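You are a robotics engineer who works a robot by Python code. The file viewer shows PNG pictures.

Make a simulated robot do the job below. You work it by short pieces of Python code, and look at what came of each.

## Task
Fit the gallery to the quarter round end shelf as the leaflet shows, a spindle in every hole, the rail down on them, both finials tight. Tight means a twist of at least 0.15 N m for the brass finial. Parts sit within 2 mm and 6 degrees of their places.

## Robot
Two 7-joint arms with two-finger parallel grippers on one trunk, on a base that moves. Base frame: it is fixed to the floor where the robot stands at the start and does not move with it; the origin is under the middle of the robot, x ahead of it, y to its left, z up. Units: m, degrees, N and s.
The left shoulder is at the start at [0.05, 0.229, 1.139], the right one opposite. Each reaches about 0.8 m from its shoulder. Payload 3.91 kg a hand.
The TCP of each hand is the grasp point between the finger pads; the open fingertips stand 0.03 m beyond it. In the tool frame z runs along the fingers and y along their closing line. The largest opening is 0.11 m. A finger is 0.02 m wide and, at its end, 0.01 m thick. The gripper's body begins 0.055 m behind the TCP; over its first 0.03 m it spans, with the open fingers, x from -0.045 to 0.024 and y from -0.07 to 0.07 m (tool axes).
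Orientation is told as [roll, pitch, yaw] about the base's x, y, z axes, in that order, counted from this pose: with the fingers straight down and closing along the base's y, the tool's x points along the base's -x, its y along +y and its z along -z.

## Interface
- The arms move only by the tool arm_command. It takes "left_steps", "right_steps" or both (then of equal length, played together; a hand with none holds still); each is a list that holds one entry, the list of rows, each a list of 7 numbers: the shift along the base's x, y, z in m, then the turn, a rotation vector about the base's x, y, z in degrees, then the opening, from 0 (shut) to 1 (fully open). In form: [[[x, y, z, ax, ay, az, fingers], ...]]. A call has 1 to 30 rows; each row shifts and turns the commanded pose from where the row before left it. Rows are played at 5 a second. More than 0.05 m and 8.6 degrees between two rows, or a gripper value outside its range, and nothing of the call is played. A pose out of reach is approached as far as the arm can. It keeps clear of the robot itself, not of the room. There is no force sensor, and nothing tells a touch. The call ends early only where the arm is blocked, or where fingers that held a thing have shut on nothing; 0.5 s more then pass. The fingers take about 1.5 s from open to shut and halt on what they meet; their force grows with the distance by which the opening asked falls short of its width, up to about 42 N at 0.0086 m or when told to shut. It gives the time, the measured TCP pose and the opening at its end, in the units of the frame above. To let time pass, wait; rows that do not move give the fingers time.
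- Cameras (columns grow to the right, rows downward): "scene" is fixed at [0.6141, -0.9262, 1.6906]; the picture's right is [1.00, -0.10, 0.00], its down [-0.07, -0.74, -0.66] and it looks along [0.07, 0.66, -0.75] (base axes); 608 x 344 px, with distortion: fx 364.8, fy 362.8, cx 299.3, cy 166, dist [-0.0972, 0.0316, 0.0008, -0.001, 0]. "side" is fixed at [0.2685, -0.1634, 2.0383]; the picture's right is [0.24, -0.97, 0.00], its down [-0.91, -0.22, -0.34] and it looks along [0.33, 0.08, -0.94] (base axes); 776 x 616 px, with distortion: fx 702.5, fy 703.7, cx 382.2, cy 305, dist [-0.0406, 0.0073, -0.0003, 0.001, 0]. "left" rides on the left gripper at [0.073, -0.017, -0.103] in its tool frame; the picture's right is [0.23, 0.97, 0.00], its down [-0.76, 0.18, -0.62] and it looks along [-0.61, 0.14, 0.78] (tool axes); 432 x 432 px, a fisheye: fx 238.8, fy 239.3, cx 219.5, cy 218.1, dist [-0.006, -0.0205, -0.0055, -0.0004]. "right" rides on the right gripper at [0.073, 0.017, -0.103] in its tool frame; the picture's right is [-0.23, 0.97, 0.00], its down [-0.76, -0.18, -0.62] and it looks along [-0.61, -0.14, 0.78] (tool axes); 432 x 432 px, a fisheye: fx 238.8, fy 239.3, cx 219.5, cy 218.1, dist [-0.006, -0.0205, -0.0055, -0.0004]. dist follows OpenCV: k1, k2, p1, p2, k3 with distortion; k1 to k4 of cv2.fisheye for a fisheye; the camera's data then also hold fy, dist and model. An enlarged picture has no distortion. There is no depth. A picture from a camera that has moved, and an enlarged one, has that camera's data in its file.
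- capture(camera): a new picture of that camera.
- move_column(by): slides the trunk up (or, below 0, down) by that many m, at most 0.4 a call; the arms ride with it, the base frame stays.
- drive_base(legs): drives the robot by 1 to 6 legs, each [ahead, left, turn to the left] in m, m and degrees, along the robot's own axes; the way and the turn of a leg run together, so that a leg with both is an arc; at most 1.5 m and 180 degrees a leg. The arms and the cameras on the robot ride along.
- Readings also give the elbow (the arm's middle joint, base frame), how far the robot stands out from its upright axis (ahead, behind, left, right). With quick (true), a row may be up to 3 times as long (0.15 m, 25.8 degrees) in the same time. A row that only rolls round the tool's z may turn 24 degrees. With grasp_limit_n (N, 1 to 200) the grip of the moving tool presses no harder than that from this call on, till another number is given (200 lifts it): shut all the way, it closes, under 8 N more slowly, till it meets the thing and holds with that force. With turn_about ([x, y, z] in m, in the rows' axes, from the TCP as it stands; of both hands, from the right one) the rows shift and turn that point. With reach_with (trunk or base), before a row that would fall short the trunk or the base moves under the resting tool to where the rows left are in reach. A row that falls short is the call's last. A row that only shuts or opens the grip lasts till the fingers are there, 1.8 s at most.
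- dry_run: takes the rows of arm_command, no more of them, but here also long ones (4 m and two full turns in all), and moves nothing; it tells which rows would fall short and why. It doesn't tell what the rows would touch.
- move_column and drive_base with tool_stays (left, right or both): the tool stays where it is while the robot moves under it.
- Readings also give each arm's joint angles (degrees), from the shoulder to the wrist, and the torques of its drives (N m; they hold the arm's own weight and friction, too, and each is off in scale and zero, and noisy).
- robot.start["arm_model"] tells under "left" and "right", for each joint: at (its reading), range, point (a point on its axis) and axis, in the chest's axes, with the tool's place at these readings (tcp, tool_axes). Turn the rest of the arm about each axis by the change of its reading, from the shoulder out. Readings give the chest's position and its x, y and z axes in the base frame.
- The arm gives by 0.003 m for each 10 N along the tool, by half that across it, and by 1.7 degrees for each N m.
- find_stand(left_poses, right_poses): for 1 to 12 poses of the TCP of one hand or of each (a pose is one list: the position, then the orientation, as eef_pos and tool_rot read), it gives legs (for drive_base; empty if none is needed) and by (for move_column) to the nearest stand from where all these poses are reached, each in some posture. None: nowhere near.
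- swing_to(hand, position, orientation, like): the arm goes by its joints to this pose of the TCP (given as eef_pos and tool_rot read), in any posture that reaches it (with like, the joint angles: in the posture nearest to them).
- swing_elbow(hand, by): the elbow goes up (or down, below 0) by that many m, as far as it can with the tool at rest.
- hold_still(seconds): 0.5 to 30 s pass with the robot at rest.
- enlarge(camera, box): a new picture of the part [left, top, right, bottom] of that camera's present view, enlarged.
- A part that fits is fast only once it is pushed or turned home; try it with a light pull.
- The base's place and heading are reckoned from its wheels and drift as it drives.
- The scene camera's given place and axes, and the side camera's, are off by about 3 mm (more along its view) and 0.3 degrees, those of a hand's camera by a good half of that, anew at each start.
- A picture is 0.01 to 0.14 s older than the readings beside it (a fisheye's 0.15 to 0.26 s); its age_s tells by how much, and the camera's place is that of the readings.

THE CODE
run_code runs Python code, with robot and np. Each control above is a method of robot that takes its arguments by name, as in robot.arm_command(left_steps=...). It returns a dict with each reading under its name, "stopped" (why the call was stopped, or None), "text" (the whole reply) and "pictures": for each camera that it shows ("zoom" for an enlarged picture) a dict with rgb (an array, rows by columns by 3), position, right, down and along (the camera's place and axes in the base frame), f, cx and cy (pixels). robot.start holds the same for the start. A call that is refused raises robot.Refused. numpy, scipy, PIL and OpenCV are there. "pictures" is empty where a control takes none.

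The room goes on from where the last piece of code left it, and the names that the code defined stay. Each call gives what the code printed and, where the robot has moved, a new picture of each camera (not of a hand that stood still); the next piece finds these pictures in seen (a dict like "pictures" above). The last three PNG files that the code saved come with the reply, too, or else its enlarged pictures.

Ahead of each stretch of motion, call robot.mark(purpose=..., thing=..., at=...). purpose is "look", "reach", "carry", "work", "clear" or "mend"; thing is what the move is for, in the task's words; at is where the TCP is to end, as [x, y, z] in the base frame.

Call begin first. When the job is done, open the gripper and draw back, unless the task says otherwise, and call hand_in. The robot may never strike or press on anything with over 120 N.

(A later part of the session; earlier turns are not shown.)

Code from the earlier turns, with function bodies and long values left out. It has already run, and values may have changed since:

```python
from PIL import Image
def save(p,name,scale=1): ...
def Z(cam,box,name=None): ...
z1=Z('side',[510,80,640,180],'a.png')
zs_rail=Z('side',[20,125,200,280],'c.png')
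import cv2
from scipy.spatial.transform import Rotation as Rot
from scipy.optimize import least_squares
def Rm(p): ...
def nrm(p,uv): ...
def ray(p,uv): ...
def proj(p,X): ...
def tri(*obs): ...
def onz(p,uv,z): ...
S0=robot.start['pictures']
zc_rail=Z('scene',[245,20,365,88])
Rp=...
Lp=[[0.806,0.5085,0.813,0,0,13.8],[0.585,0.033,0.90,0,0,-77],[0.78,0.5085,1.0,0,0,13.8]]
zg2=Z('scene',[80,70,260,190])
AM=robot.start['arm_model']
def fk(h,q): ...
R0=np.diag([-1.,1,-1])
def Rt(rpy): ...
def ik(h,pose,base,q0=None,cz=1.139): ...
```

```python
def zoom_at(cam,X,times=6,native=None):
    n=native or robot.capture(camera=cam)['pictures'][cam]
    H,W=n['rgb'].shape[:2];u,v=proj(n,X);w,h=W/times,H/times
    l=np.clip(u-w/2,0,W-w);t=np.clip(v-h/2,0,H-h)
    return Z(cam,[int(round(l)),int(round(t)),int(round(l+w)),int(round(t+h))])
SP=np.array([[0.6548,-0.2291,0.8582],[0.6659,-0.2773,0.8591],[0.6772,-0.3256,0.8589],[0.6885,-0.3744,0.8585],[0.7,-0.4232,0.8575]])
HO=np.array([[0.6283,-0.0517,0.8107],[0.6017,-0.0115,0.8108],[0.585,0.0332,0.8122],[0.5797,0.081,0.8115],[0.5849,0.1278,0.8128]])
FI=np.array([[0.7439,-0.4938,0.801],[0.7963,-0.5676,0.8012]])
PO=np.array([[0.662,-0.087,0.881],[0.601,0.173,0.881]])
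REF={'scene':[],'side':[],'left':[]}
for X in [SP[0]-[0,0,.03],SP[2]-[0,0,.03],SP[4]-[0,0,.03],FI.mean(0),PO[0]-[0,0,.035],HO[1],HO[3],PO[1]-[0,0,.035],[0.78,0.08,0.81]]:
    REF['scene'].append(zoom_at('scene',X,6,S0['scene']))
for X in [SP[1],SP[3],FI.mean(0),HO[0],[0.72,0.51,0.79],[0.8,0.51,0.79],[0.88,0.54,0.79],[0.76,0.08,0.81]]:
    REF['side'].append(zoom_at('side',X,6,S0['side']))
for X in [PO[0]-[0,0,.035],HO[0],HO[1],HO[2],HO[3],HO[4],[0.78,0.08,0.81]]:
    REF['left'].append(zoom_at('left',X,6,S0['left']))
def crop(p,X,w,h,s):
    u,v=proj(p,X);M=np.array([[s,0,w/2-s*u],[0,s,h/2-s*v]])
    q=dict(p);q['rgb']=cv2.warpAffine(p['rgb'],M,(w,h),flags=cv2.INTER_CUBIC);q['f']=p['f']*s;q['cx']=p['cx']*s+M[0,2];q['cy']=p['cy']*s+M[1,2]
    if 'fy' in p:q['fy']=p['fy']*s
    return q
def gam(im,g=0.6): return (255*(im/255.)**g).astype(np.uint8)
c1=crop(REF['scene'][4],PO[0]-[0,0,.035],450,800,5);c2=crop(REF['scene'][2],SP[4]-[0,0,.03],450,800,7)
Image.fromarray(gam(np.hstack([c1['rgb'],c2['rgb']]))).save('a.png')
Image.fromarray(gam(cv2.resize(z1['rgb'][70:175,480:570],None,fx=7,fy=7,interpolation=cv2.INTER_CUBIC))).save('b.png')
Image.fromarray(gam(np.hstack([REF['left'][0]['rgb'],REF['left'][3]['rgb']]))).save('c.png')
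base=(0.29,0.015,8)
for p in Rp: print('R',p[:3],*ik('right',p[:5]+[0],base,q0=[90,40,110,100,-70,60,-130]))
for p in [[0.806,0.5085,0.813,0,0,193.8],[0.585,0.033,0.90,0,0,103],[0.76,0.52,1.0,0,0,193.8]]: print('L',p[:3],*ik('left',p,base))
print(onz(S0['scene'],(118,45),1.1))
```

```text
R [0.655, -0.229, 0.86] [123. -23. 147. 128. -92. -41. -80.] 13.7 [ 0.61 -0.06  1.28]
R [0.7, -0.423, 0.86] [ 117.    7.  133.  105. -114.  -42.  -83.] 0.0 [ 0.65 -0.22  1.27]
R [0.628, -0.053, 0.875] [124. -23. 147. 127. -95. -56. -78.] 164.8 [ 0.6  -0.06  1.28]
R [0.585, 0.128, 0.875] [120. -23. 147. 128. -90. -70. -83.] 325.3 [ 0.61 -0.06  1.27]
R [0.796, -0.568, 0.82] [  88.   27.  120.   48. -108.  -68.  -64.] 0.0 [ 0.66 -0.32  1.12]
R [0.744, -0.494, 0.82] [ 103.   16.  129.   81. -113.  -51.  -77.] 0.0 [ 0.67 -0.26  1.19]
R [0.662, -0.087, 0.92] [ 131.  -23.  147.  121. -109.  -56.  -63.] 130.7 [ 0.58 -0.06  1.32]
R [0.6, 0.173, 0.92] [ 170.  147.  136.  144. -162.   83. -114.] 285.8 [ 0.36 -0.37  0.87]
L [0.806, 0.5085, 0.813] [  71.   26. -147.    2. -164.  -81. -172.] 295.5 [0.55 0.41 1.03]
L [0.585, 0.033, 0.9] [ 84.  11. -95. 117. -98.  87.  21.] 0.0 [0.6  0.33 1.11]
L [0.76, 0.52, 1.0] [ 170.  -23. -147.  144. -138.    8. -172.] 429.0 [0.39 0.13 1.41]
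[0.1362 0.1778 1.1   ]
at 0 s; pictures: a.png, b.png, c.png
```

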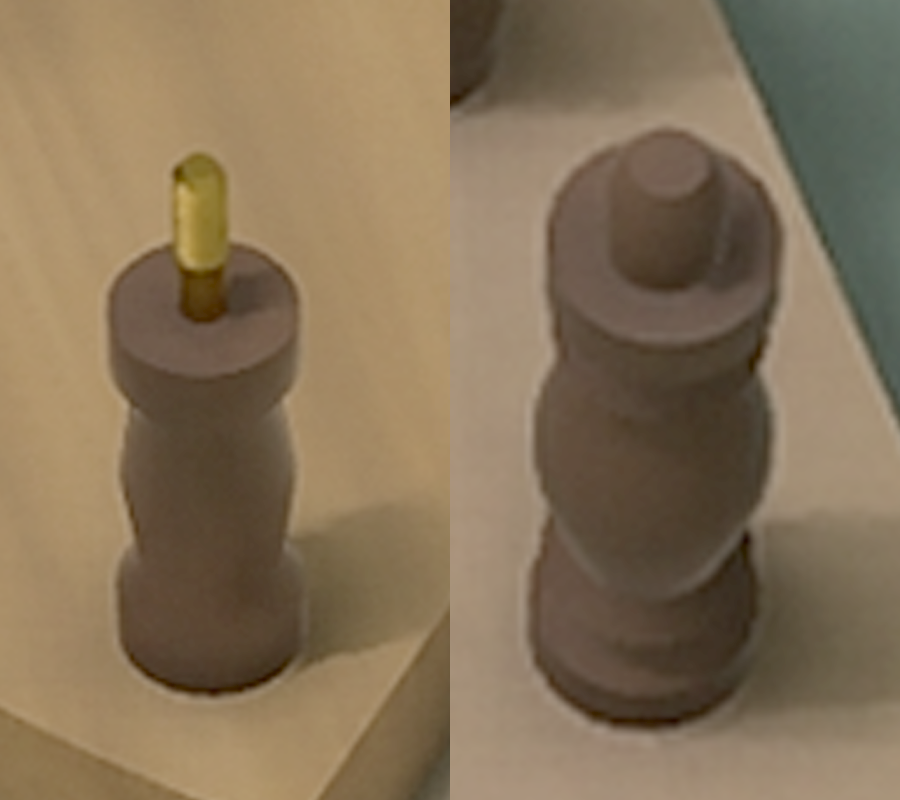

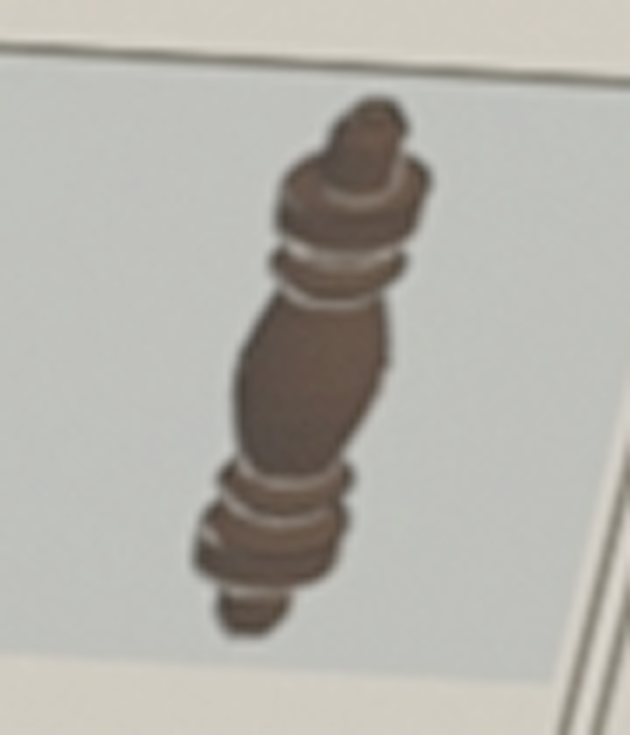

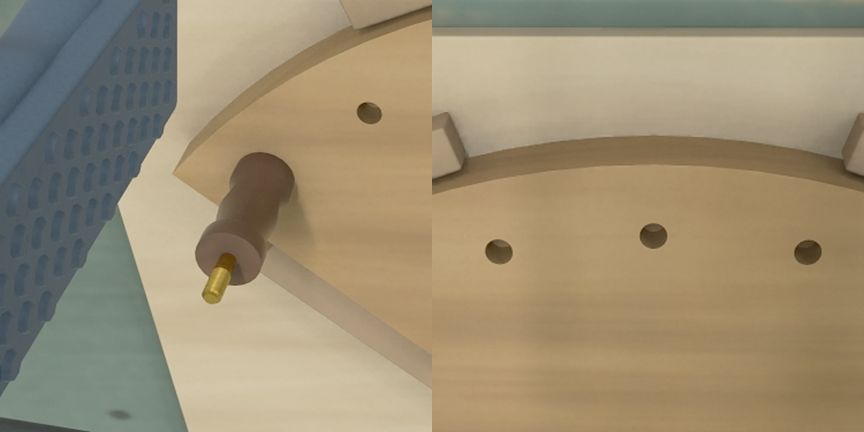

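```python
base=(0.29,0.015,8)
for p in Rp: print('R',p[:3],*ik('right',p[:5]+[0],base,q0=[115,40,-120,100,-70,90,-130]))
for p in [[0.806,0.5085,0.813,0,0,193.8],[0.585,0.033,0.90,0,0,103],[0.76,0.52,1.0,0,0,193.8]]: print('L',p[:3],*ik('left',p,base,q0=[90,40,-95,70,-80,85,10]))
qa=np.array(robot.start['right_joint angles']);qb=ik('right',[0.655,-0.229,1.0,0,0,0],base,q0=[125,50,-120,120,-70,90,-130])[0];print(qb)
for s in np.linspace(0,1,7):
    p,R,pts=fk('right',qa+(qb-qa)*s);print(p,R[:,2],pts[3])
```

```text
R [0.655, -0.229, 0.86] [ 107.   71. -129.  129. -100.   69. -114.] 0.0 [ 0.52 -0.48  1.16]
R [0.7, -0.423, 0.86] [ 109.   92. -125.  105.  -95.   75. -158.] 0.0 [ 0.42 -0.51  1.13]
R [0.628, -0.053, 0.875] [ 101.   35. -117.  127.  -96.   68.  -81.] 0.0 [ 0.65 -0.33  1.18]
R [0.585, 0.128, 0.875] [  99.   -2. -111.  105.  -86.   67.  -68.] 0.0 [ 0.67 -0.14  1.18]
R [0.796, -0.568, 0.82] [  84.   78. -108.   70.  -90.   65. -172.] 60.2 [ 0.5  -0.49  1.12]
R [0.744, -0.494, 0.82] [  73.   84.  -95.   83.  -90.   68. -172.] 7.1 [ 0.46 -0.5   1.12]
R [0.662, -0.087, 0.92] [ 110.   43. -118.  126.  -86.   70.  -93.] 0.0 [ 0.63 -0.37  1.21]
R [0.6, 0.173, 0.92] [ 106.   -8. -109.   95.  -74.   68.  -75.] 0.0 [ 0.65 -0.1   1.22]
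L [0.806, 0.5085, 0.813] [ 79.  41. -99.  45. -85.  73.  10.] 0.0 [0.52 0.47 1.09]
L [0.585, 0.033, 0.9] [ 89.  11. -98. 117. -95.  83.  21.] 0.0 [0.61 0.33 1.13]
L [0.76, 0.52, 1.0] [100.  56. -96.  67. -86.  94.  17.] 0.0 [0.46 0.52 1.17]
[ 129.   74. -121.  131.  -78.   88. -118.]
[ 0.3595 -0.3193 -0.0127] [ 0.0016 -0.0007 -1.    ] [ 0.101  -0.4731  0.1853]
[ 0.3282 -0.3852 -0.0291] [ 0.0542  0.0693 -0.9961] [ 0.0365 -0.5032  0.1454]
[ 0.3096 -0.401  -0.0685] [ 0.0751  0.1896 -0.979 ] [ 0.0095 -0.5247  0.0861]
[ 0.3113 -0.3752 -0.1071] [ 0.0593  0.2909 -0.9549] [ 0.0219 -0.5367  0.0322]
[ 0.3212 -0.3306 -0.1299] [ 0.0164  0.3093 -0.9508] [ 0.0617 -0.5394  0.0047]
[ 0.3276 -0.2947 -0.1384] [-0.013   0.2117 -0.9773] [ 0.1073 -0.534   0.0139]
[ 0.3292 -0.2895 -0.137 ] [ 0.0067  0.008  -0.9999] [ 0.1358 -0.5222  0.0562]
at 0 s; pictures: none, as the robot has not moved
```

```python
robot.mark(purpose='reach',thing='spindle',at=[0.69,-0.25,1.126])
r=robot.drive_base(legs=[[0.29,-0.005,8]])
print(r['text']);ST=r
```

```text
clock: 6.5
left_eef_pos: [0.7535, 0.0879, 1.084]
left_tool_rot: [0.1, 0.0, 7.7]
left_opening: 0.1101
left_joint angles: [106.0, 12.0, -88.1, 77.3, -75.8, 98.4, -113.3]
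left_joint torques: [15.01, -0.6, 5.83, -0.72, 0.3, -0.27, -0.11]
left_elbow: [0.5831, 0.3328, 1.2277]
right_eef_pos: [0.6765, -0.2548, 1.1258]
right_tool_rot: [0.1, -0.1, 7.5]
right_opening: 0.1102
right_joint angles: [-10.0, 126.5, 25.4, 113.6, -52.4, 86.0, -146.1]
right_joint torques: [7.32, 8.9, 4.0, -4.62, 0.03, 0.0, 0.0]
right_elbow: [0.4429, -0.4415, 1.3225]
trunk travel left (down, up): [-0.359, 0.144]
robot x, y, heading: [0.2811, 0.0144, 7.5]
stands out: [0.526, 0.295, 0.334, 0.548]
chest position: [0.2777, 0.0145, 1.1393]
chest axes: [[0.9911, 0.1328, 0.0], [-0.1328, 0.9911, 0.0], [0.0, 0.0, 1.0]]
stopped in leg 1: the robot was blocked (the scanner: something stands in the base's way); the commanded pose is now the measured one
at 6 s; pictures: scene, right, left, side
```

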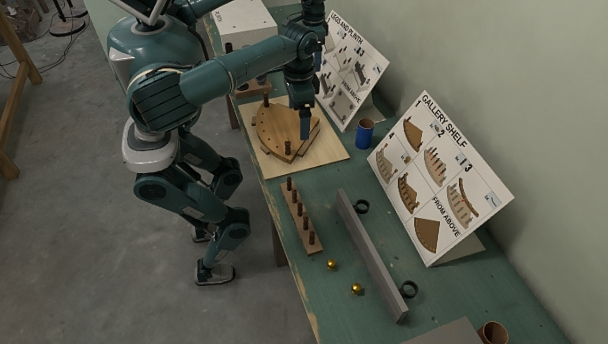

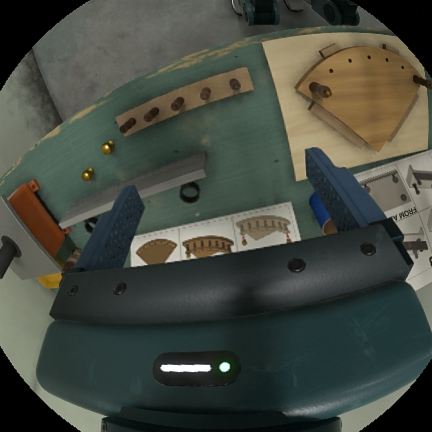

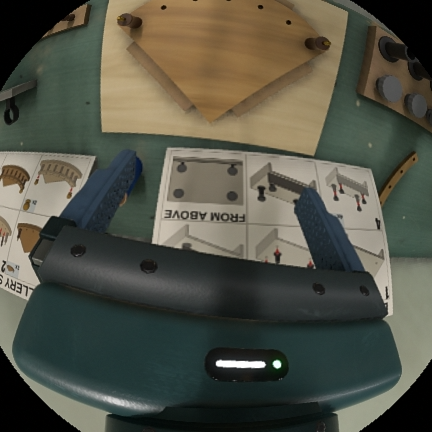

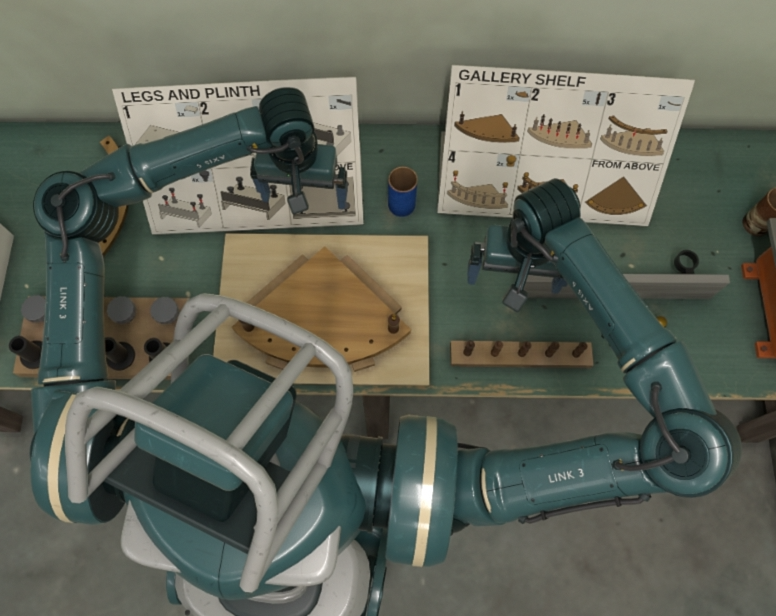

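```python
def camintool(r,h):
    p=r['pictures'][h];R=Rt(r[h+'_tool_rot']);return R.T@(p['position']-r[h+'_eef_pos']),Rot.from_matrix(R.T@Rm(p)).as_rotvec(degrees=True)
for h in('left','right'):
    print(h,camintool(robot.start,h),camintool(ST,h))
print(ST['right_eef_pos'],ST['right_tool_rot'],ST['right_joint angles'])
print(seen['right']['position'],ST['pictures']['right']['position'])
S1=dict(seen)
V1={'right':[zoom_at('right',X,6,S1['right']) for X in [SP[0],SP[2],SP[4],FI.mean(0),PO[0],HO[1],HO[3]]],
    'left':[zoom_at('left',X,6,S1['left']) for X in [PO[0]*.5+HO[0]*.5,PO[1]*.5+HO[4]*.5,[0.78,0.08,0.81],[0.72,0.51,0.79]]]}
REF['side']+= [zoom_at('side',HO[3],6,S0['side'])]
def sheet(ims,name,cols=4,g=0.7):
    ims=[i['rgb'] if isinstance(i,dict) else i for i in ims];h=max(i.shape[0] for i in ims);w=max(i.shape[1] for i in ims)
    rows=(len(ims)+cols-1)//cols;o=np.zeros((rows*h,min(cols,len(ims))*w,3),np.uint8)
    for k,i in enumerate(ims):o[k//cols*h:k//cols*h+i.shape[0],k%cols*w:k%cols*w+i.shape[1]]=i
    Image.fromarray(gam(o,g)).save(name)
sheet(V1['right'],'a.png');sheet(V1['left'],'b.png');sheet(REF['side'][-1:],'c.png')
for p in V1['right']:print(p['along'],p['f'],p['cx'],p['cy'])
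```

```text
Traceback (most recent call last):
  File "code13", line 5, in <module>
    print(h,camintool(robot.start,h),camintool(ST,h))
                                     ~~~~~~~~~^^^^^^
  File "code13", line 3, in camintool
    p=r['pictures'][h];R=Rt(r[h+'_tool_rot']);return R.T@(p['position']-r[h+'_eef_pos']),Rot.from_matrix(R.T@Rm(p)).as_rotvec(degrees=True)
      ~~~~~~~~~~~~~^^^
KeyError: 'left'
at 6 s; pictures: none, as the robot has not moved
```

```python
c=robot.capture(camera='right');print(c.keys(),c['text'])
S1=dict(seen)
for h in('left','right'):
    print(h,camintool(robot.start,h),camintool({**ST,'pictures':S1},h))
print(ST['right_eef_pos'],ST['right_tool_rot'],ST['right_joint angles'])
V1={'right':[zoom_at('right',X,6,S1['right']) for X in [SP[0],SP[2],SP[4],FI.mean(0),PO[0],HO[1],HO[3]]],
    'left':[zoom_at('left',X,6,S1['left']) for X in [PO[0]*.5+HO[0]*.5,PO[1]*.5+HO[4]*.5,[0.78,0.08,0.81],[0.72,0.51,0.79]]]}
REF['side']+= [zoom_at('side',HO[3],6,S0['side'])]
def sheet(ims,name,cols=4,g=0.7):
    ims=[i['rgb'] if isinstance(i,dict) else i for i in ims];h=max(i.shape[0] for i in ims);w=max(i.shape[1] for i in ims)
    rows=(len(ims)+cols-1)//cols;o=np.zeros((rows*h,min(cols,len(ims))*w,3),np.uint8)
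    for k,i in enumerate(ims):o[k//cols*h:k//cols*h+i.shape[0],k%cols*w:k%cols*w+i.shape[1]]=i
    Image.fromarray(gam(o,g)).save(name)
sheet(V1['right'],'a.png');sheet(V1['left'],'b.png');sheet(REF['side'][-1:],'c.png')
for p in V1['right']:print(p['along'],p['f'],p['cx'],p['cy'])
```

```text
dict_keys(['stopped', 'text', 'taken', 'pictures']) taken
left (array([ 0.0716, -0.0182, -0.1037]), array([-32.679 , -25.8006,  73.6941])) (array([ 0.0739, -0.0166, -0.1035]), array([-32.4878, -25.7405,  73.7166]))
right (array([ 0.0733,  0.0168, -0.1027]), array([-27.3547, -34.5803,  98.7923])) (array([ 0.0721,  0.0174, -0.1021]), array([-27.2042, -34.5589,  98.639 ]))
[0.6765, -0.2548, 1.1258] [0.1, -0.1, 7.5] [-10.0, 126.5, 25.4, 113.6, -52.4, 86.0, -146.1]
[ 0.6202 -0.0612 -0.7821] 981.7 136.0 830.9
[ 0.6202 -0.0612 -0.7821] 1036.9 451.2 749.7
[ 0.6202 -0.0612 -0.7821] 976.7 697.4 628.7
[ 0.6202 -0.0612 -0.7821] 920.9 786.1 469.6
[ 0.6202 -0.0612 -0.7821] 756.9 -246.4 723.4
[ 0.6202 -0.0612 -0.7821] 448.4 -190.7 693.0
[ 0.6202 -0.0612 -0.7821] 285.6 -180.8 612.3
at 6 s; pictures: a.png, b.png, c.png
```

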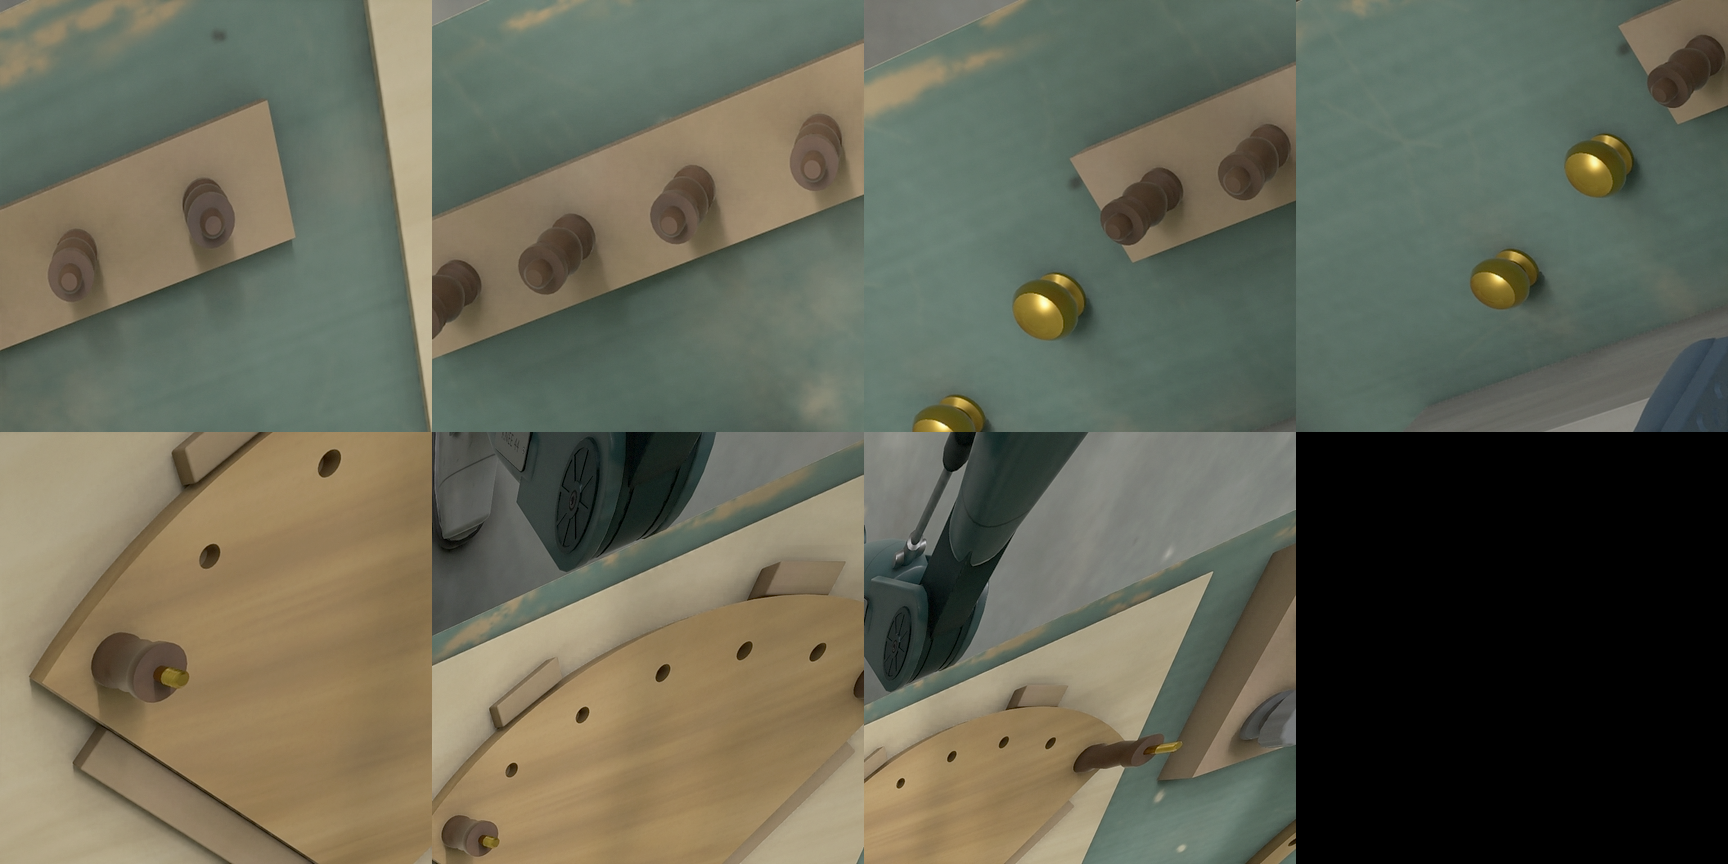

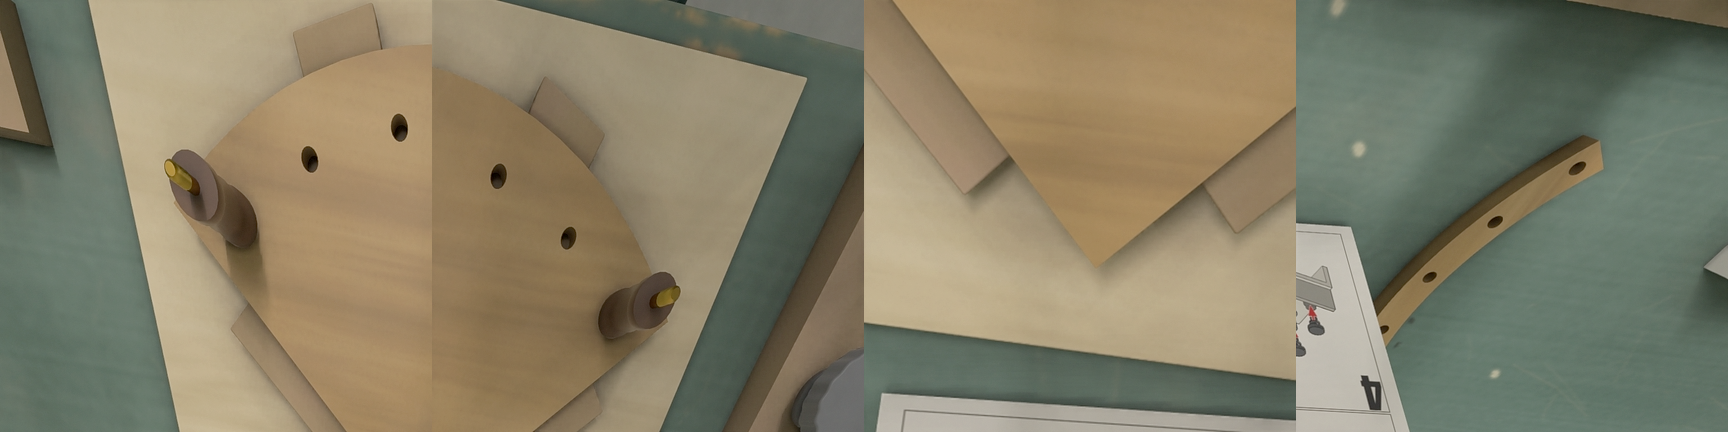

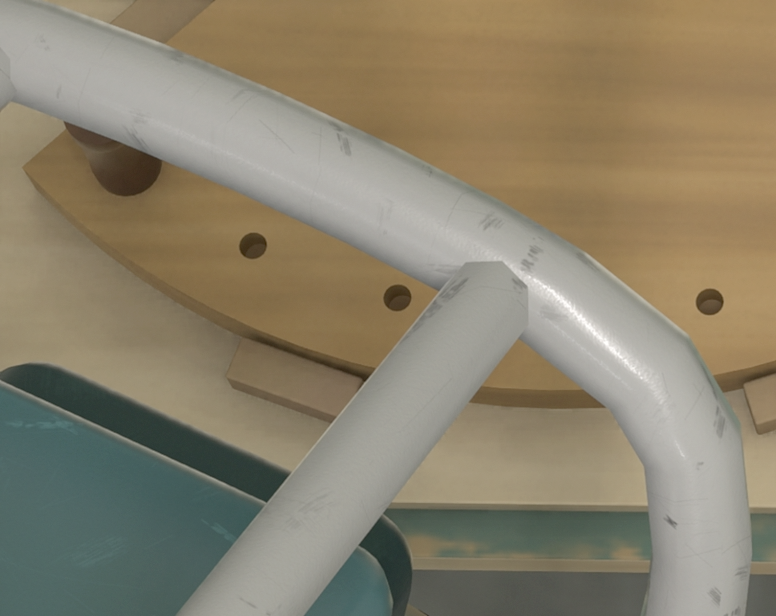

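```python
from scipy import ndimage as ndi
from scipy.optimize import minimize
def rect(p,C,half,ppm):
    n=int(2*half*ppm);g=(np.arange(n)-(n-1)/2)/ppm/1000
    xx,yy=np.meshgrid(g,g);X=np.stack([C[0]-yy,C[1]-xx,np.full_like(xx,C[2])],-1)
    uv=proj(p,X.reshape(-1,3)).reshape(n,n,2).astype(np.float32)
    return cv2.remap(p['rgb'],uv[...,0],uv[...,1],cv2.INTER_CUBIC,borderMode=cv2.BORDER_REPLICATE)
def circfit(im,rpx,spx,sign=0,dr=0.06,sig=1.5,sat=0.012,arc=None):
    n=im.shape[0];c0=(n-1)/2;L=np.log(im.astype(np.float32)+12)
    gx=np.stack([ndi.gaussian_filter(L[...,k],sig,order=(0,1)) for k in range(3)],-1);gy=np.stack([ndi.gaussian_filter(L[...,k],sig,order=(1,0)) for k in range(3)],-1)
    th=np.linspace(0,2*np.pi,90,endpoint=False) if arc is None else np.radians(np.linspace(arc[0],arc[1],70))
    cs,sn=np.cos(th),np.sin(th)
    def sc(cx,cy,r,sat):
        x=np.asarray(cx)[...,None]+r*cs;y=np.asarray(cy)[...,None]+r*sn
        a=np.stack([ndi.map_coordinates(gx[...,k],[y,x],order=1) for k in range(3)],-1);b=np.stack([ndi.map_coordinates(gy[...,k],[y,x],order=1) for k in range(3)],-1)
        g=a*cs[:,None]+b*sn[:,None];t=-a*sn[:,None]+b*cs[:,None]
        m=np.sqrt((g**2).mean(-1)) if sign==0 else np.maximum(sign*g.mean(-1),0)
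        m=np.maximum(m-np.sqrt((t**2).mean(-1)),0)
        return np.log1p(m/sat).mean(-1)
    g=np.arange(-spx,spx+.1,1.5);X,Y=np.meshgrid(c0+g,c0+g);s=sc(X,Y,rpx,sat);k=np.unravel_index(s.argmax(),s.shape)
    x0=np.array([X[k],Y[k],rpx])
    o=minimize(lambda v:-sc(v[0],v[1],np.clip(v[2],rpx*(1-dr),rpx*(1+dr)),sat),x0,method='Nelder-Mead',options=dict(initial_simplex=np.vstack([x0,x0+np.eye(3)]),xatol=.02))
    return o.x[0],o.x[1],np.clip(o.x[2],rpx*(1-dr),rpx*(1+dr)),-o.fun
DBG=[]
def dbg(im,cx,cy,r,lab):
    d=np.ascontiguousarray(gam(im,0.6));s=200/d.shape[0];d=cv2.resize(d,(200,200),interpolation=cv2.INTER_AREA)
    for t in np.linspace(0,6.283,24,endpoint=False):
        x,y=int(round((cx+r*np.cos(t)+.5)*s-.5)),int(round((cy+r*np.sin(t)+.5)*s-.5))
        if 0<=x<200 and 0<=y<200:d[y,x]=(0,255,0)
    cv2.putText(d,lab,(2,12),0,0.4,(255,255,255),1);DBG.append(d)
def hcirc(p,C,r,search=3,sign=0,lab='',dr=0.06,arc=None,sig=1.5):
    ppm=10;half=r+search+1.5;im=rect(p,C,half,ppm);c0=(im.shape[0]-1)/2
    cx,cy,rr,s=circfit(im,r*ppm,search*ppm,sign,dr,arc=arc,sig=sig)
    dbg(im,cx,cy,rr,f'{lab} r{rr/ppm:.2f} s{s:.2f}')
    return np.array([C[0]-(cy-c0)/ppm/1000,C[1]-(cx-c0)/ppm/1000,C[2]]),rr/ppm,s
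def virt(p,C,half,ppm,up=(0,0,1)):
    o=np.array(p['position']);a=np.array(C)-o;D=np.linalg.norm(a);a/=D;rt=np.cross(a,up);rt/=np.linalg.norm(rt);dn=np.cross(a,rt)
    hw,hh=(half,half) if np.isscalar(half) else half
    w,h=int(2*hw*ppm),int(2*hh*ppm);f=D*1000*ppm;xx,yy=np.meshgrid((np.arange(w)-(w-1)/2)/f,(np.arange(h)-(h-1)/2)/f)
    uv=proj(p,(o+a+xx[...,None]*rt+yy[...,None]*dn).reshape(-1,3)).reshape(h,w,2).astype(np.float32)
    return dict(rgb=cv2.remap(p['rgb'],uv[...,0],uv[...,1],cv2.INTER_CUBIC,borderMode=cv2.BORDER_REPLICATE),position=o,right=rt,down=dn,along=a,f=f,cx=(w-1)/2,cy=(h-1)/2)
def sphere(p,C,r,search=4,lab='',arc=None):
    q=virt(p,C,r+search+2,8);cx,cy,rr,s=circfit(q['rgb'],r*8,search*8,0,0.06,arc=arc);dbg(q['rgb'],cx,cy,rr,f'{lab} r{rr/8:.2f} s{s:.2f}')
    o,d=ray(q,(cx,cy));return o+d*np.linalg.norm(C-o),rr/8,s
def best(tiles,X,margin=25):
    b=None
    for p in tiles:
        u,v=proj(p,X);H,W=p['rgb'].shape[:2];m=min(u,v,W-u,H-v)
        if m>margin and (b is None or min(m,60)*p['f']>b[0]):b=(min(m,60)*p['f'],p)
    return b and b[1]
RA=np.array([onz(zs_rail,uv,0.795) for uv in [(307,536),(370,462),(414,381),(437,297),(438,215),(418,139),(380,72)]])
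PT={**{f'H{i}':np.r_[HO[i,:2],0.812] for i in range(5)},**{f'S{i}':np.r_[SP[i,:2],0.8505] for i in range(5)},**{f'F{i}':FI[i] for i in range(2)},**{f'P{i}':np.r_[PO[i,:2],0.862] for i in range(2)},**{f'R{i}':RA[i] for i in range(7)}}
RAD={'H':4.1,'S':7.6,'P':10,'F':12.8,'R':4.1}
VIEWS={};OBS={}
def addview(name,kind,p): VIEWS[name]=dict(kind=kind,o=np.array(p['position'],float),R=Rm(p))
def withpose(p,o,R): return {**p,'position':o,'right':R[:,0],'down':R[:,1],'along':R[:,2]}
def measure(view,tiles,names,search=6):
    V=VIEWS[view];tiles=[withpose(p,V.get('oc',V['o']),V.get('Rc',V['R'])) for p in tiles]
    for n in names:
        p=best(tiles,PT[n])
        if p is None: print(view,n,'not seen');continue
        if n[0]=='F':X,r,s=sphere(p,PT[n],RAD['F'],search,view+n)
        else:X,r,s=hcirc(p,PT[n],RAD[n[0]],search,1 if n[0] in 'HRK' else 0,view+n)
        c=(X-p['position'])@Rm(p);OBS[(view,n)]=c/np.linalg.norm(c)
addview('sc','fix',S0['scene']);addview('si','fix',S0['side']);addview('l0','left0',S0['left']);addview('l1','left',S1['left']);addview('r1','right',S1['right'])
Hs=[f'H{i}' for i in range(5)];Ss=[f'S{i}' for i in range(5)];Rs=[f'R{i}' for i in range(7)]
DBG.clear()
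measure('sc',REF['scene']+[zc_rail],Hs+Ss+['P0','P1','F0','F1'],7);measure('sc',[zc_rail],Rs[:3],14)
measure('si',REF['side'][:-1],Hs[:2]+Ss+['P0','F0','F1']+Rs,7);measure('si',REF['side'][-1:],Hs[3:],7)
measure('l0',REF['left'],Hs+['P0'],7);measure('l1',V1['left'],['H0','H1','H3','H4','P0','P1']+Rs[:3],10);measure('r1',V1['right'],Hs+Ss+['P0','P1','F0','F1'],9)
sheet(DBG,'a.png',9,1)
```

```text
at 6 s; pictures: a.png
```

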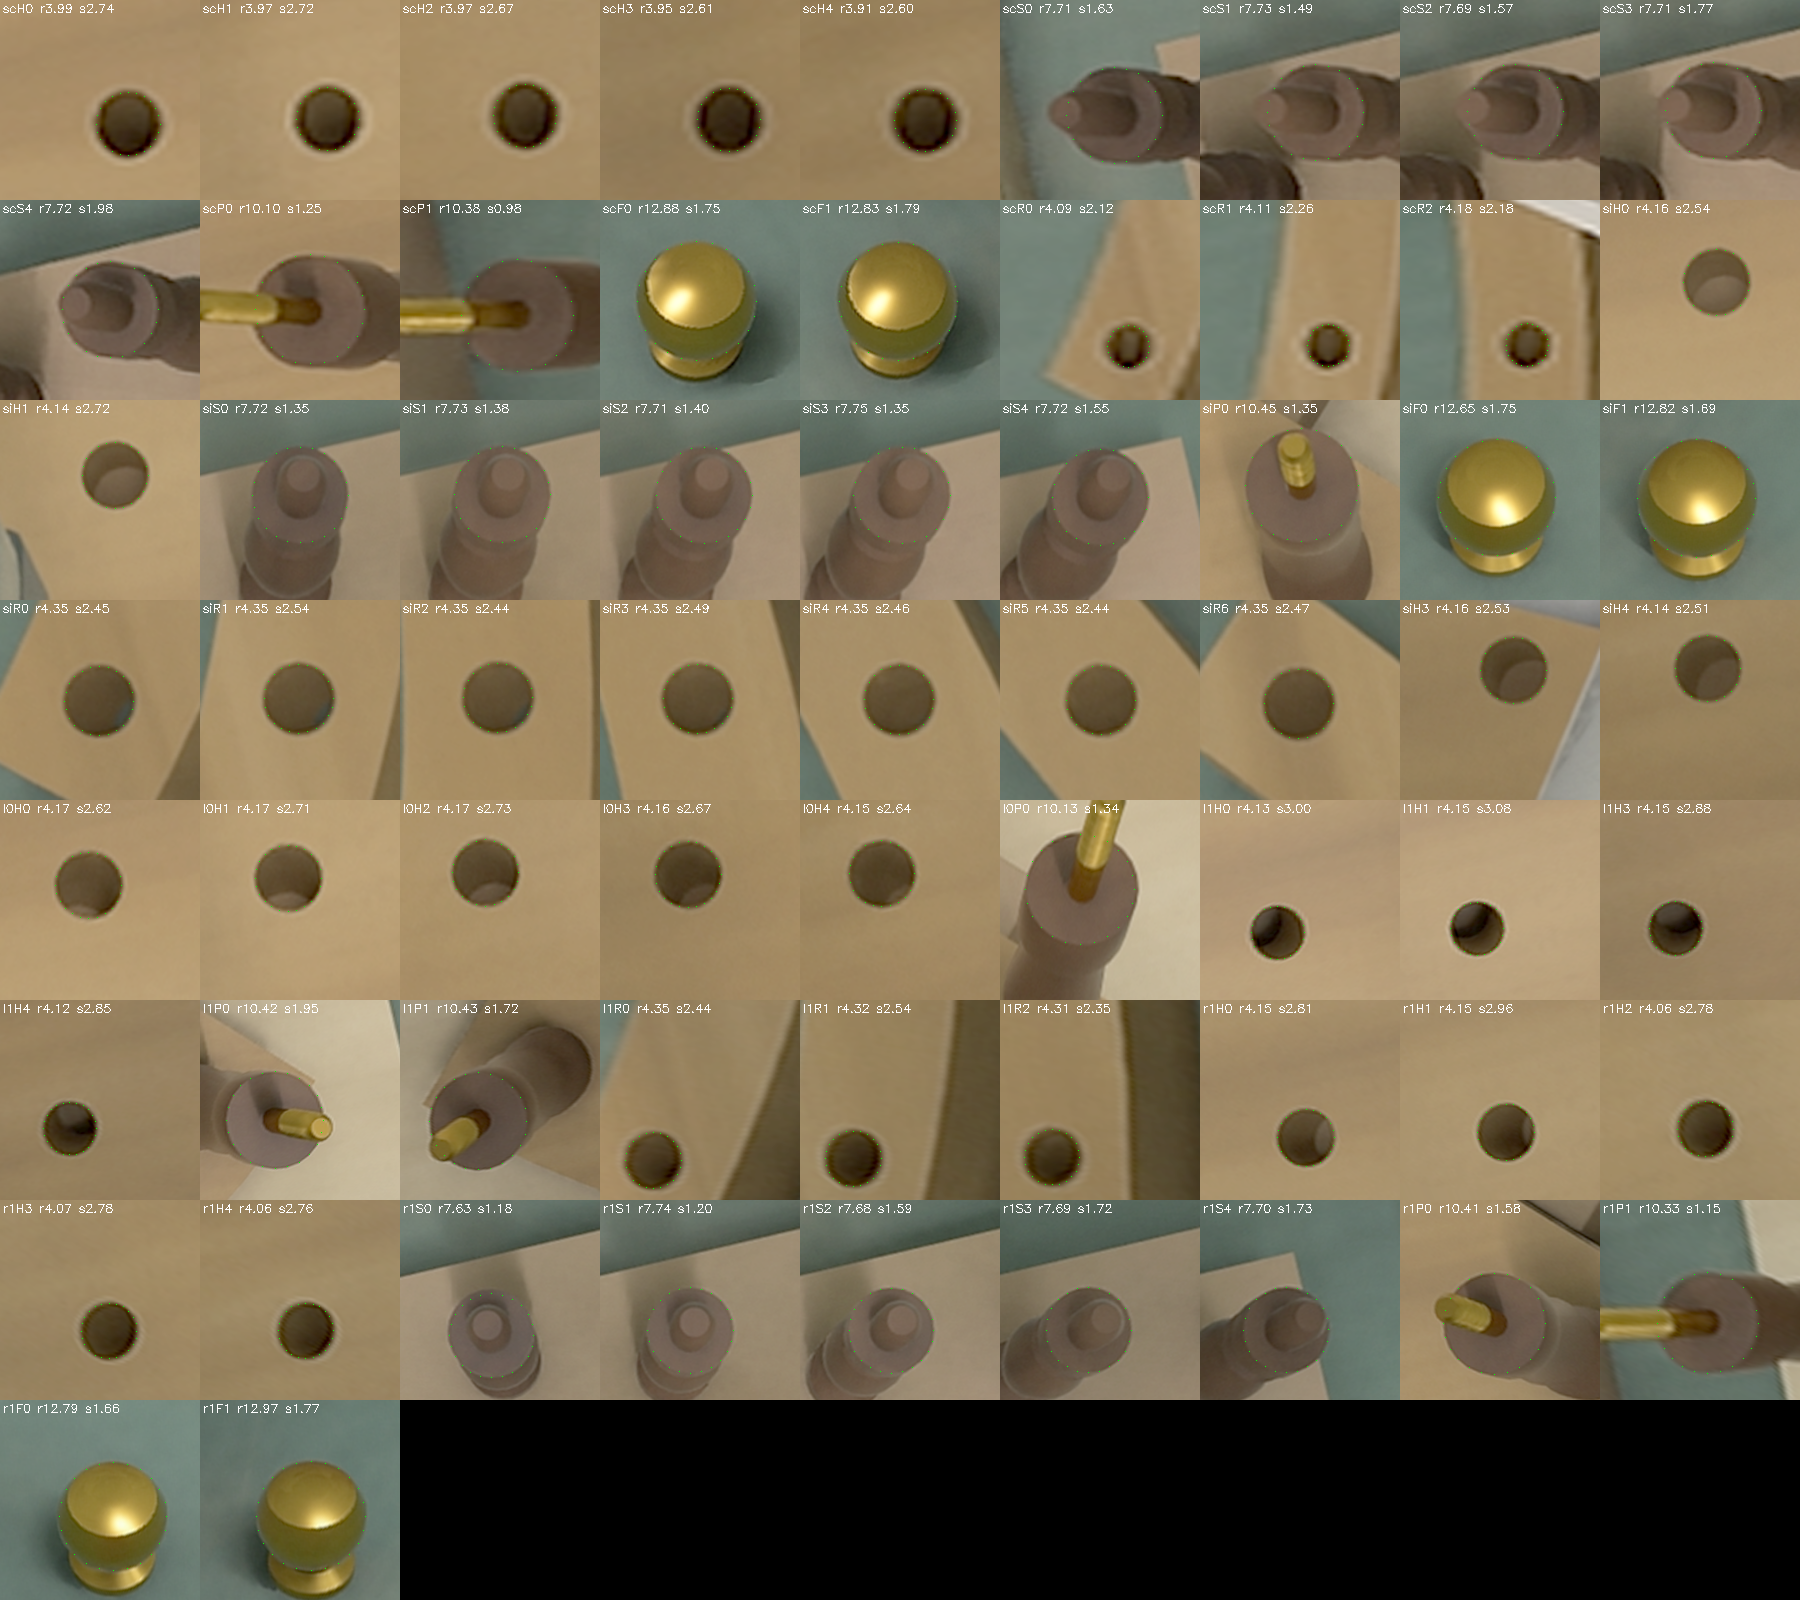

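```python
RAD.update(H=4.15,S=7.72,P=10.4,R=4.4)
RV=lambda v:Rot.from_rotvec(v).as_matrix()
MOUNT={'left':np.zeros(6),'right':np.zeros(6)};EXTRA=[]
def bundle(verbose=True):
    names=sorted({n for v,n in OBS});cl=sorted({n[0] for n in names});vs=[v for v in VIEWS if any(k[0]==v for k in OBS)]
    nP=2*len(names)+len(cl);x0=np.zeros(nP+3+12+6*len(vs))
    x0[:2*len(names)]=np.concatenate([PT[n][:2] for n in names])*1000;x0[2*len(names):nP]=[1000*np.mean([PT[n][2] for n in names if n[0]==c]) for c in cl]
    keys=list(OBS);vi=np.array([vs.index(k[0]) for k in keys]);pi=np.array([names.index(k[1]) for k in keys]);D=np.array([OBS[k] for k in keys]);ci=np.array([cl.index(n[0]) for n in names])
    sg=np.array([(0.15 if k[0]=='sc' else 0.08)*(2.5 if k[1][0]=='F' else 1.5 if k[1][0] in'P' else 1) for k in keys])
    def unpack(x):
        P=np.c_[x[:2*len(names)].reshape(-1,2),x[2*len(names):nP][ci]]/1000;dr=x[nP:nP+3];m={'left':x[nP+3:nP+9],'right':x[nP+9:nP+15]};e=x[nP+15:].reshape(-1,6)
        O=[];RR=[];pri=[dr/[6,6,8],m['left']/[1.2,1.2,1.5,2.2,2.2,2.2],m['right']/[1.2,1.2,1.5,2.2,2.2,2.2]]
        Rd=RV([0,0,dr[2]/1000]);c=np.array([.28,0,0])
        for k,v in enumerate(vs):
            V=VIEWS[v];o,R=V['o'],V['R'];kd=V['kind']
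            o=o+R@e[k,:3]/1000;R=R@RV(e[k,3:]/1000)
            pri.append(e[k]/([2.5,2.5,4,4,4,4] if kd=='fix' else np.array([.45,.45,.45,1,1,1])*V.get('loose',1)))
            if kd!='fix': mm=m[kd.rstrip('0')];o=o+R@mm[:3]/1000;R=R@RV(mm[3:]/1000)
            if kd in('fix','left0'): o=Rd@(o-c)+c+[dr[0]/1000,dr[1]/1000,0];R=Rd@R
            O.append(o);RR.append(R)
        for fn in EXTRA: pri.append(np.atleast_1d(fn(m)))
        return P,np.array(O),np.array(RR),np.concatenate(pri),dr,m,e
    def res(x,raw=False):
        P,O,RR,pri,*_=unpack(x);d=np.einsum('nij,nj->ni',RR[vi],D);r=np.cross(P[pi]-O[vi],d)*1000
        if raw:return r
        r=r/sg[:,None];nr=np.linalg.norm(r,axis=1,keepdims=True);r=r/(1+(nr/3)**2)**.25
        return np.r_[r.ravel(),pri]
    s=least_squares(res,x0,method='lm',x_scale=1.0);P,O,RR,pri,dr,m,e=unpack(s.x)
    sd=np.sqrt(np.diag(np.linalg.inv(s.jac.T@s.jac)))
    for n,X in zip(names,P):PT[n]=X
    for k,v in enumerate(vs):VIEWS[v].update(oc=O[k],Rc=RR[k])
    MOUNT.update(m);r=np.linalg.norm(res(s.x,True),axis=1)
    print('drift',dr.round(2),'mountL',m['left'].round(2),'mountR',m['right'].round(2),'sdR',sd[nP+9:nP+15].round(2))
    if verbose:
        for k,v in enumerate(vs):print(v,e[k].round(2),'rms',np.sqrt((r[vi==k]**2).mean()).round(2),[(keys[j][1],round(float(r[j]),2)) for j in np.where((vi==k)&(r>0.3))[0]])
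        print({n:(PT[n]*1000).round(1).tolist() for n in names})
def cor(view,p): return withpose(p,VIEWS[view]['oc'],VIEWS[view]['Rc'])
def mcor(h,p):
    R=Rm(p);m=MOUNT[h];return withpose(p,p['position']+R@m[:3]/1000,R@RV(m[3:]/1000))
bundle()
for L in (['P0']+Hs+['P1'],Rs,Ss):
    A=np.array([PT[n][:2] for n in L]);print((np.linalg.norm(np.diff(A,axis=0),axis=1)*1000).round(2),np.linalg.norm(A[0]-A[-1]))
```

```text
drift [-7.8   1.42  0.88] mountL [-0.31 -0.55 -0.15 -0.97 -2.32 -2.  ] mountR [ 0.49  0.41 -0.17 -0.6   2.1   1.39] sdR [0.92 0.91 1.05 1.53 1.33 1.37]
sc [-0.7   1.01  1.17  2.83  5.15  0.17] rms 0.16 [('F0', 0.39)]
si [ 0.06 -1.12 -0.81 -0.06 -1.63 -3.51] rms 0.04 []
l0 [ 0.03  0.19 -0.31 -0.41  0.02 -0.11] rms 0.08 []
l1 [-0.07 -0.26  0.29  0.21 -0.5  -0.31] rms 0.05 []
r1 [ 0.07  0.06 -0.02 -0.12  0.43  0.29] rms 0.14 [('S0', 0.49)]
{'F0': [740.0, -490.0, 799.9], 'F1': [792.8, -563.5, 799.9], 'H0': [623.5, -50.0, 811.4], 'H1': [597.6, -9.7, 811.4], 'H2': [581.3, 35.4, 811.4], 'H3': [575.7, 83.0, 811.4], 'H4': [580.9, 130.7, 811.4], 'P0': [658.0, -83.4, 861.1], 'P1': [596.7, 176.0, 861.1], 'R0': [655.7, 527.6, 792.3], 'R1': [701.2, 512.5, 792.3], 'R2': [748.9, 508.0, 792.3], 'R3': [796.5, 514.3, 792.3], 'R4': [841.3, 531.1, 792.3], 'R5': [881.2, 557.6, 792.3], 'R6': [914.1, 592.4, 792.3], 'S0': [649.8, -225.6, 848.4], 'S1': [661.4, -274.2, 848.4], 'S2': [672.8, -322.9, 848.4], 'S3': [684.3, -371.4, 848.4], 'S4': [695.8, -420.0, 848.4]}
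[47.96 47.97 47.97 47.91 47.92 48.04] 0.2665480559643107
[47.93 47.93 47.96 47.9  47.88 47.89] 0.26641426718050765
[49.89 50.   49.89 49.95] 0.199729561636024
at 6 s; pictures: none, as the robot has not moved
```

```python
base=(0.2777,0.0145,7.6)
tgt=[float(PT['S0'][0]),float(PT['S0'][1]),0.97]
qb=ik('right',tgt+[0,0,-10],base,q0=[125,60,-128,120,-80,80,-130]);print(qb)
robot.mark(purpose='reach',thing='spindle',at=[tgt[0],tgt[1],0.849])
r=robot.swing_to(hand='right',position=tgt,orientation=[0,0,-10],like=[float(v) for v in qb[0]]);print(r['text']);ST=r
```

```text
(array([ 129.,   71., -129.,  130.,  -82.,   81., -108.]), np.float64(0.0), array([ 0.49, -0.48,  1.2 ]))
clock: 11.3
left_eef_pos: [0.7536, 0.0879, 1.0839]
left_tool_rot: [0.1, 0.0, 7.7]
left_opening: 0.1101
left_joint angles: [106.5, 12.0, -88.9, 77.3, -75.1, 97.9, -113.5]
left_joint torques: [15.3, -0.38, 5.89, -0.78, 0.31, -0.26, -0.1]
left_elbow: [0.5819, 0.3319, 1.2277]
right_eef_pos: [0.6501, -0.226, 0.9705]
right_tool_rot: [0.2, 0.0, -10.1]
right_opening: 0.1102
right_joint angles: [123.6, 72.4, -122.6, 130.2, -82.7, 83.5, -107.7]
right_joint torques: [7.48, -4.62, 4.53, -0.97, -0.01, 0.0, 0.02]
right_elbow: [0.4941, -0.4819, 1.1876]
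trunk travel left (down, up): [-0.359, 0.144]
robot x, y, heading: [0.2811, 0.0144, 7.5]
stands out: [0.526, 0.295, 0.333, 0.587]
chest position: [0.2777, 0.0145, 1.1393]
chest axes: [[0.9911, 0.1328, 0.0], [-0.1328, 0.9911, 0.0], [0.0, 0.0, 1.0]]
at 11 s; pictures: scene, right, side
```

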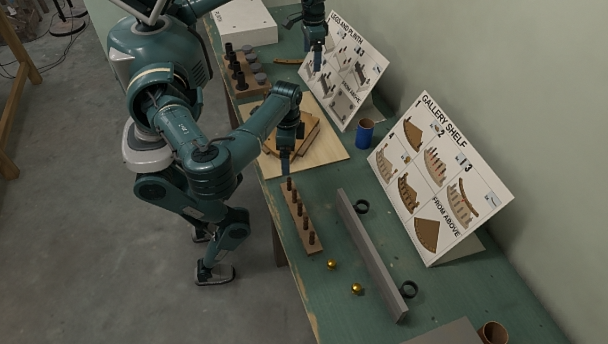

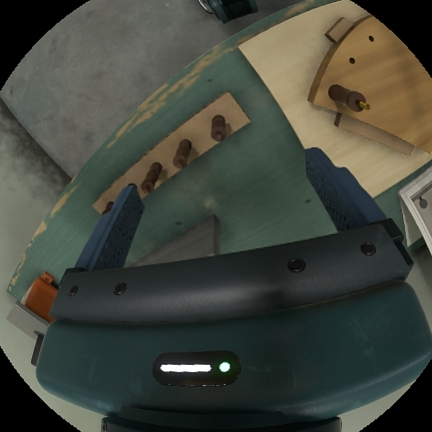

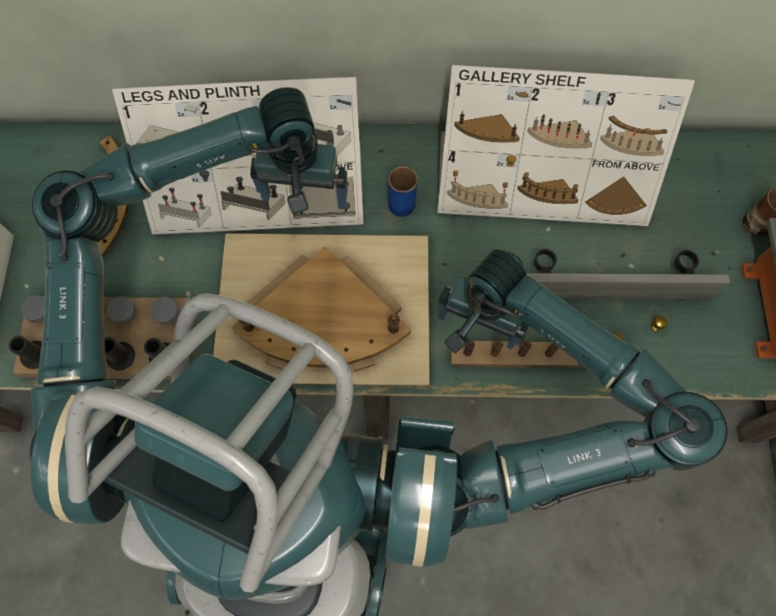

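```python
TILES={}
def look(h,name,names,search=4,run=True,verbose=False):
    n=robot.capture(camera=h)['pictures'][h];addview(name,h,n);nc=mcor(h,n);VIEWS[name].update(oc=nc['position'],Rc=Rm(nc))
    TILES[name]={'native':n}
    for k in names:
        t=zoom_at(h,PT[k],6 if np.linalg.norm(PT[k]-n['position'])>0.2 or k[0] in 'HR' else 5,nc);TILES[name][k]=t;measure(name,[t],[k],search)
    if run:bundle(verbose)
    return n
CMD={'right':dict(p=np.array(tgt),R=Rot.from_euler('z',-10,degrees=True),g=1.0),'left':dict(p=np.array([0.7535,0.0879,1.084]),R=Rot.from_euler('z',7.7,degrees=True),g=1.0)}
def path(h,wps,step=0.03,g=None,yaw=None,n=None,dturn=None,ease=True,gspan=(0,1)):
    c=CMD[h];P=np.vstack([c['p']]+[np.array(w,float) for w in wps]);L=np.r_[0,np.cumsum(np.linalg.norm(np.diff(P,axis=0),axis=1))]
    rv=np.zeros(3)
    if yaw is not None: rv=(Rot.from_euler('xyz',yaw if np.ndim(yaw) else [0,0,yaw],degrees=True)*c['R'].inv()).as_rotvec(degrees=True)
    if dturn is not None: rv=np.array([0,0,dturn],float)
    n=n or int(max(1,np.ceil(L[-1]/step*(1.25 if ease else 1)),np.ceil(np.linalg.norm(rv)/8.3)))
    t=np.linspace(0,1,n+1);s=0.5*t+0.5*(3*t**2-2*t**3) if ease else t
    Q=np.stack([np.interp(s*L[-1],L,P[:,k]) for k in range(3)],1);g=c['g'] if g is None else g
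    G=c['g']+(g-c['g'])*np.clip((t-gspan[0])/(gspan[1]-gspan[0]),0,1)
    return [[*map(float,Q[i+1]-Q[i]),*map(float,rv/n),float(np.clip(G[i+1],0,1))] for i in range(n)]
def play(left=None,right=None,show=True,**kw):
    global ST
    a={}
    if left is not None:a['left_steps']=[left]
    if right is not None:a['right_steps']=[right]
    r=robot.arm_command(**a,**kw);ST=r
    for h,rows in(('left',left),('right',right)):
        if rows is None:continue
        for w in rows:
            CMD[h]['p']=CMD[h]['p']+w[:3];CMD[h]['R']=Rot.from_rotvec(w[3:6],degrees=True)*CMD[h]['R'];CMD[h]['g']=w[6]
        if show:print(h,'cmd',CMD[h]['p'],CMD[h]['R'].as_euler('xyz',degrees=True).round(2),'is',r[h+'_eef_pos'],r[h+'_tool_rot'],'open',r[h+'_opening'],'\n   q',r[h+'_joint angles'],'tq',r[h+'_joint torques'],'elb',r[h+'_elbow'],'chest',r['chest position'],'t',r['clock'])
    if r['stopped']:print('STOPPED',r['stopped'],r['text'])
    return r
DBG.clear();look('right','r2',['S0','S1','S2','H0','H1','P0'],verbose=True);sheet(DBG,'a.png',8,1)
L=path('left',[[0.72,0.52,1.02]],g=0.41,dturn=194.1-7.7)
Rr=path('right',[[*PT['S0'][:2],0.849]],g=0.33,n=len(L),gspan=(0,.5))
print(len(L),robot.dry_run(left_steps=[L],right_steps=[Rr])['text'])
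```

```text
drift [-7.33  1.59  0.77] mountL [-0.64 -0.44 -0.35 -1.03 -2.47 -2.03] mountR [ 0.45  0.35 -0.09 -0.65  2.25  1.4 ] sdR [0.86 0.87 0.99 1.38 1.3  1.31]
sc [-0.98  0.58  2.13  2.77  5.12  0.17] rms 0.16 [('F0', 0.39)]
si [ 0.29 -1.07  0.25 -0.13 -1.61 -3.53] rms 0.03 []
l0 [ 0.01  0.19 -0.31 -0.4  -0.01 -0.13] rms 0.08 []
l1 [-0.1  -0.25  0.28  0.19 -0.5  -0.29] rms 0.05 []
r1 [ 0.13  0.28 -0.13 -0.36  0.37  0.43] rms 0.15 [('S0', 0.54)]
r2 [-0.06 -0.23  0.13  0.23  0.1  -0.14] rms 0.05 []
{'F0': [740.1, -489.5, 800.7], 'F1': [792.7, -563.0, 800.7], 'H0': [623.7, -50.3, 812.1], 'H1': [597.8, -10.0, 812.1], 'H2': [581.6, 35.1, 812.1], 'H3': [576.0, 82.6, 812.1], 'H4': [581.2, 130.2, 812.1], 'P0': [658.1, -83.6, 861.8], 'P1': [597.0, 175.5, 861.8], 'R0': [655.9, 526.5, 793.1], 'R1': [701.4, 511.4, 793.1], 'R2': [749.0, 506.9, 793.1], 'R3': [796.5, 513.2, 793.1], 'R4': [841.3, 530.0, 793.1], 'R5': [881.1, 556.4, 793.1], 'R6': [914.0, 591.2, 793.1], 'S0': [650.0, -225.6, 849.1], 'S1': [661.5, -274.1, 849.1], 'S2': [672.9, -322.7, 849.1], 'S3': [684.4, -371.2, 849.1], 'S4': [695.8, -419.7, 849.1]}
23 every row is in reach
at 11 s; pictures: scene, side, a.png
```

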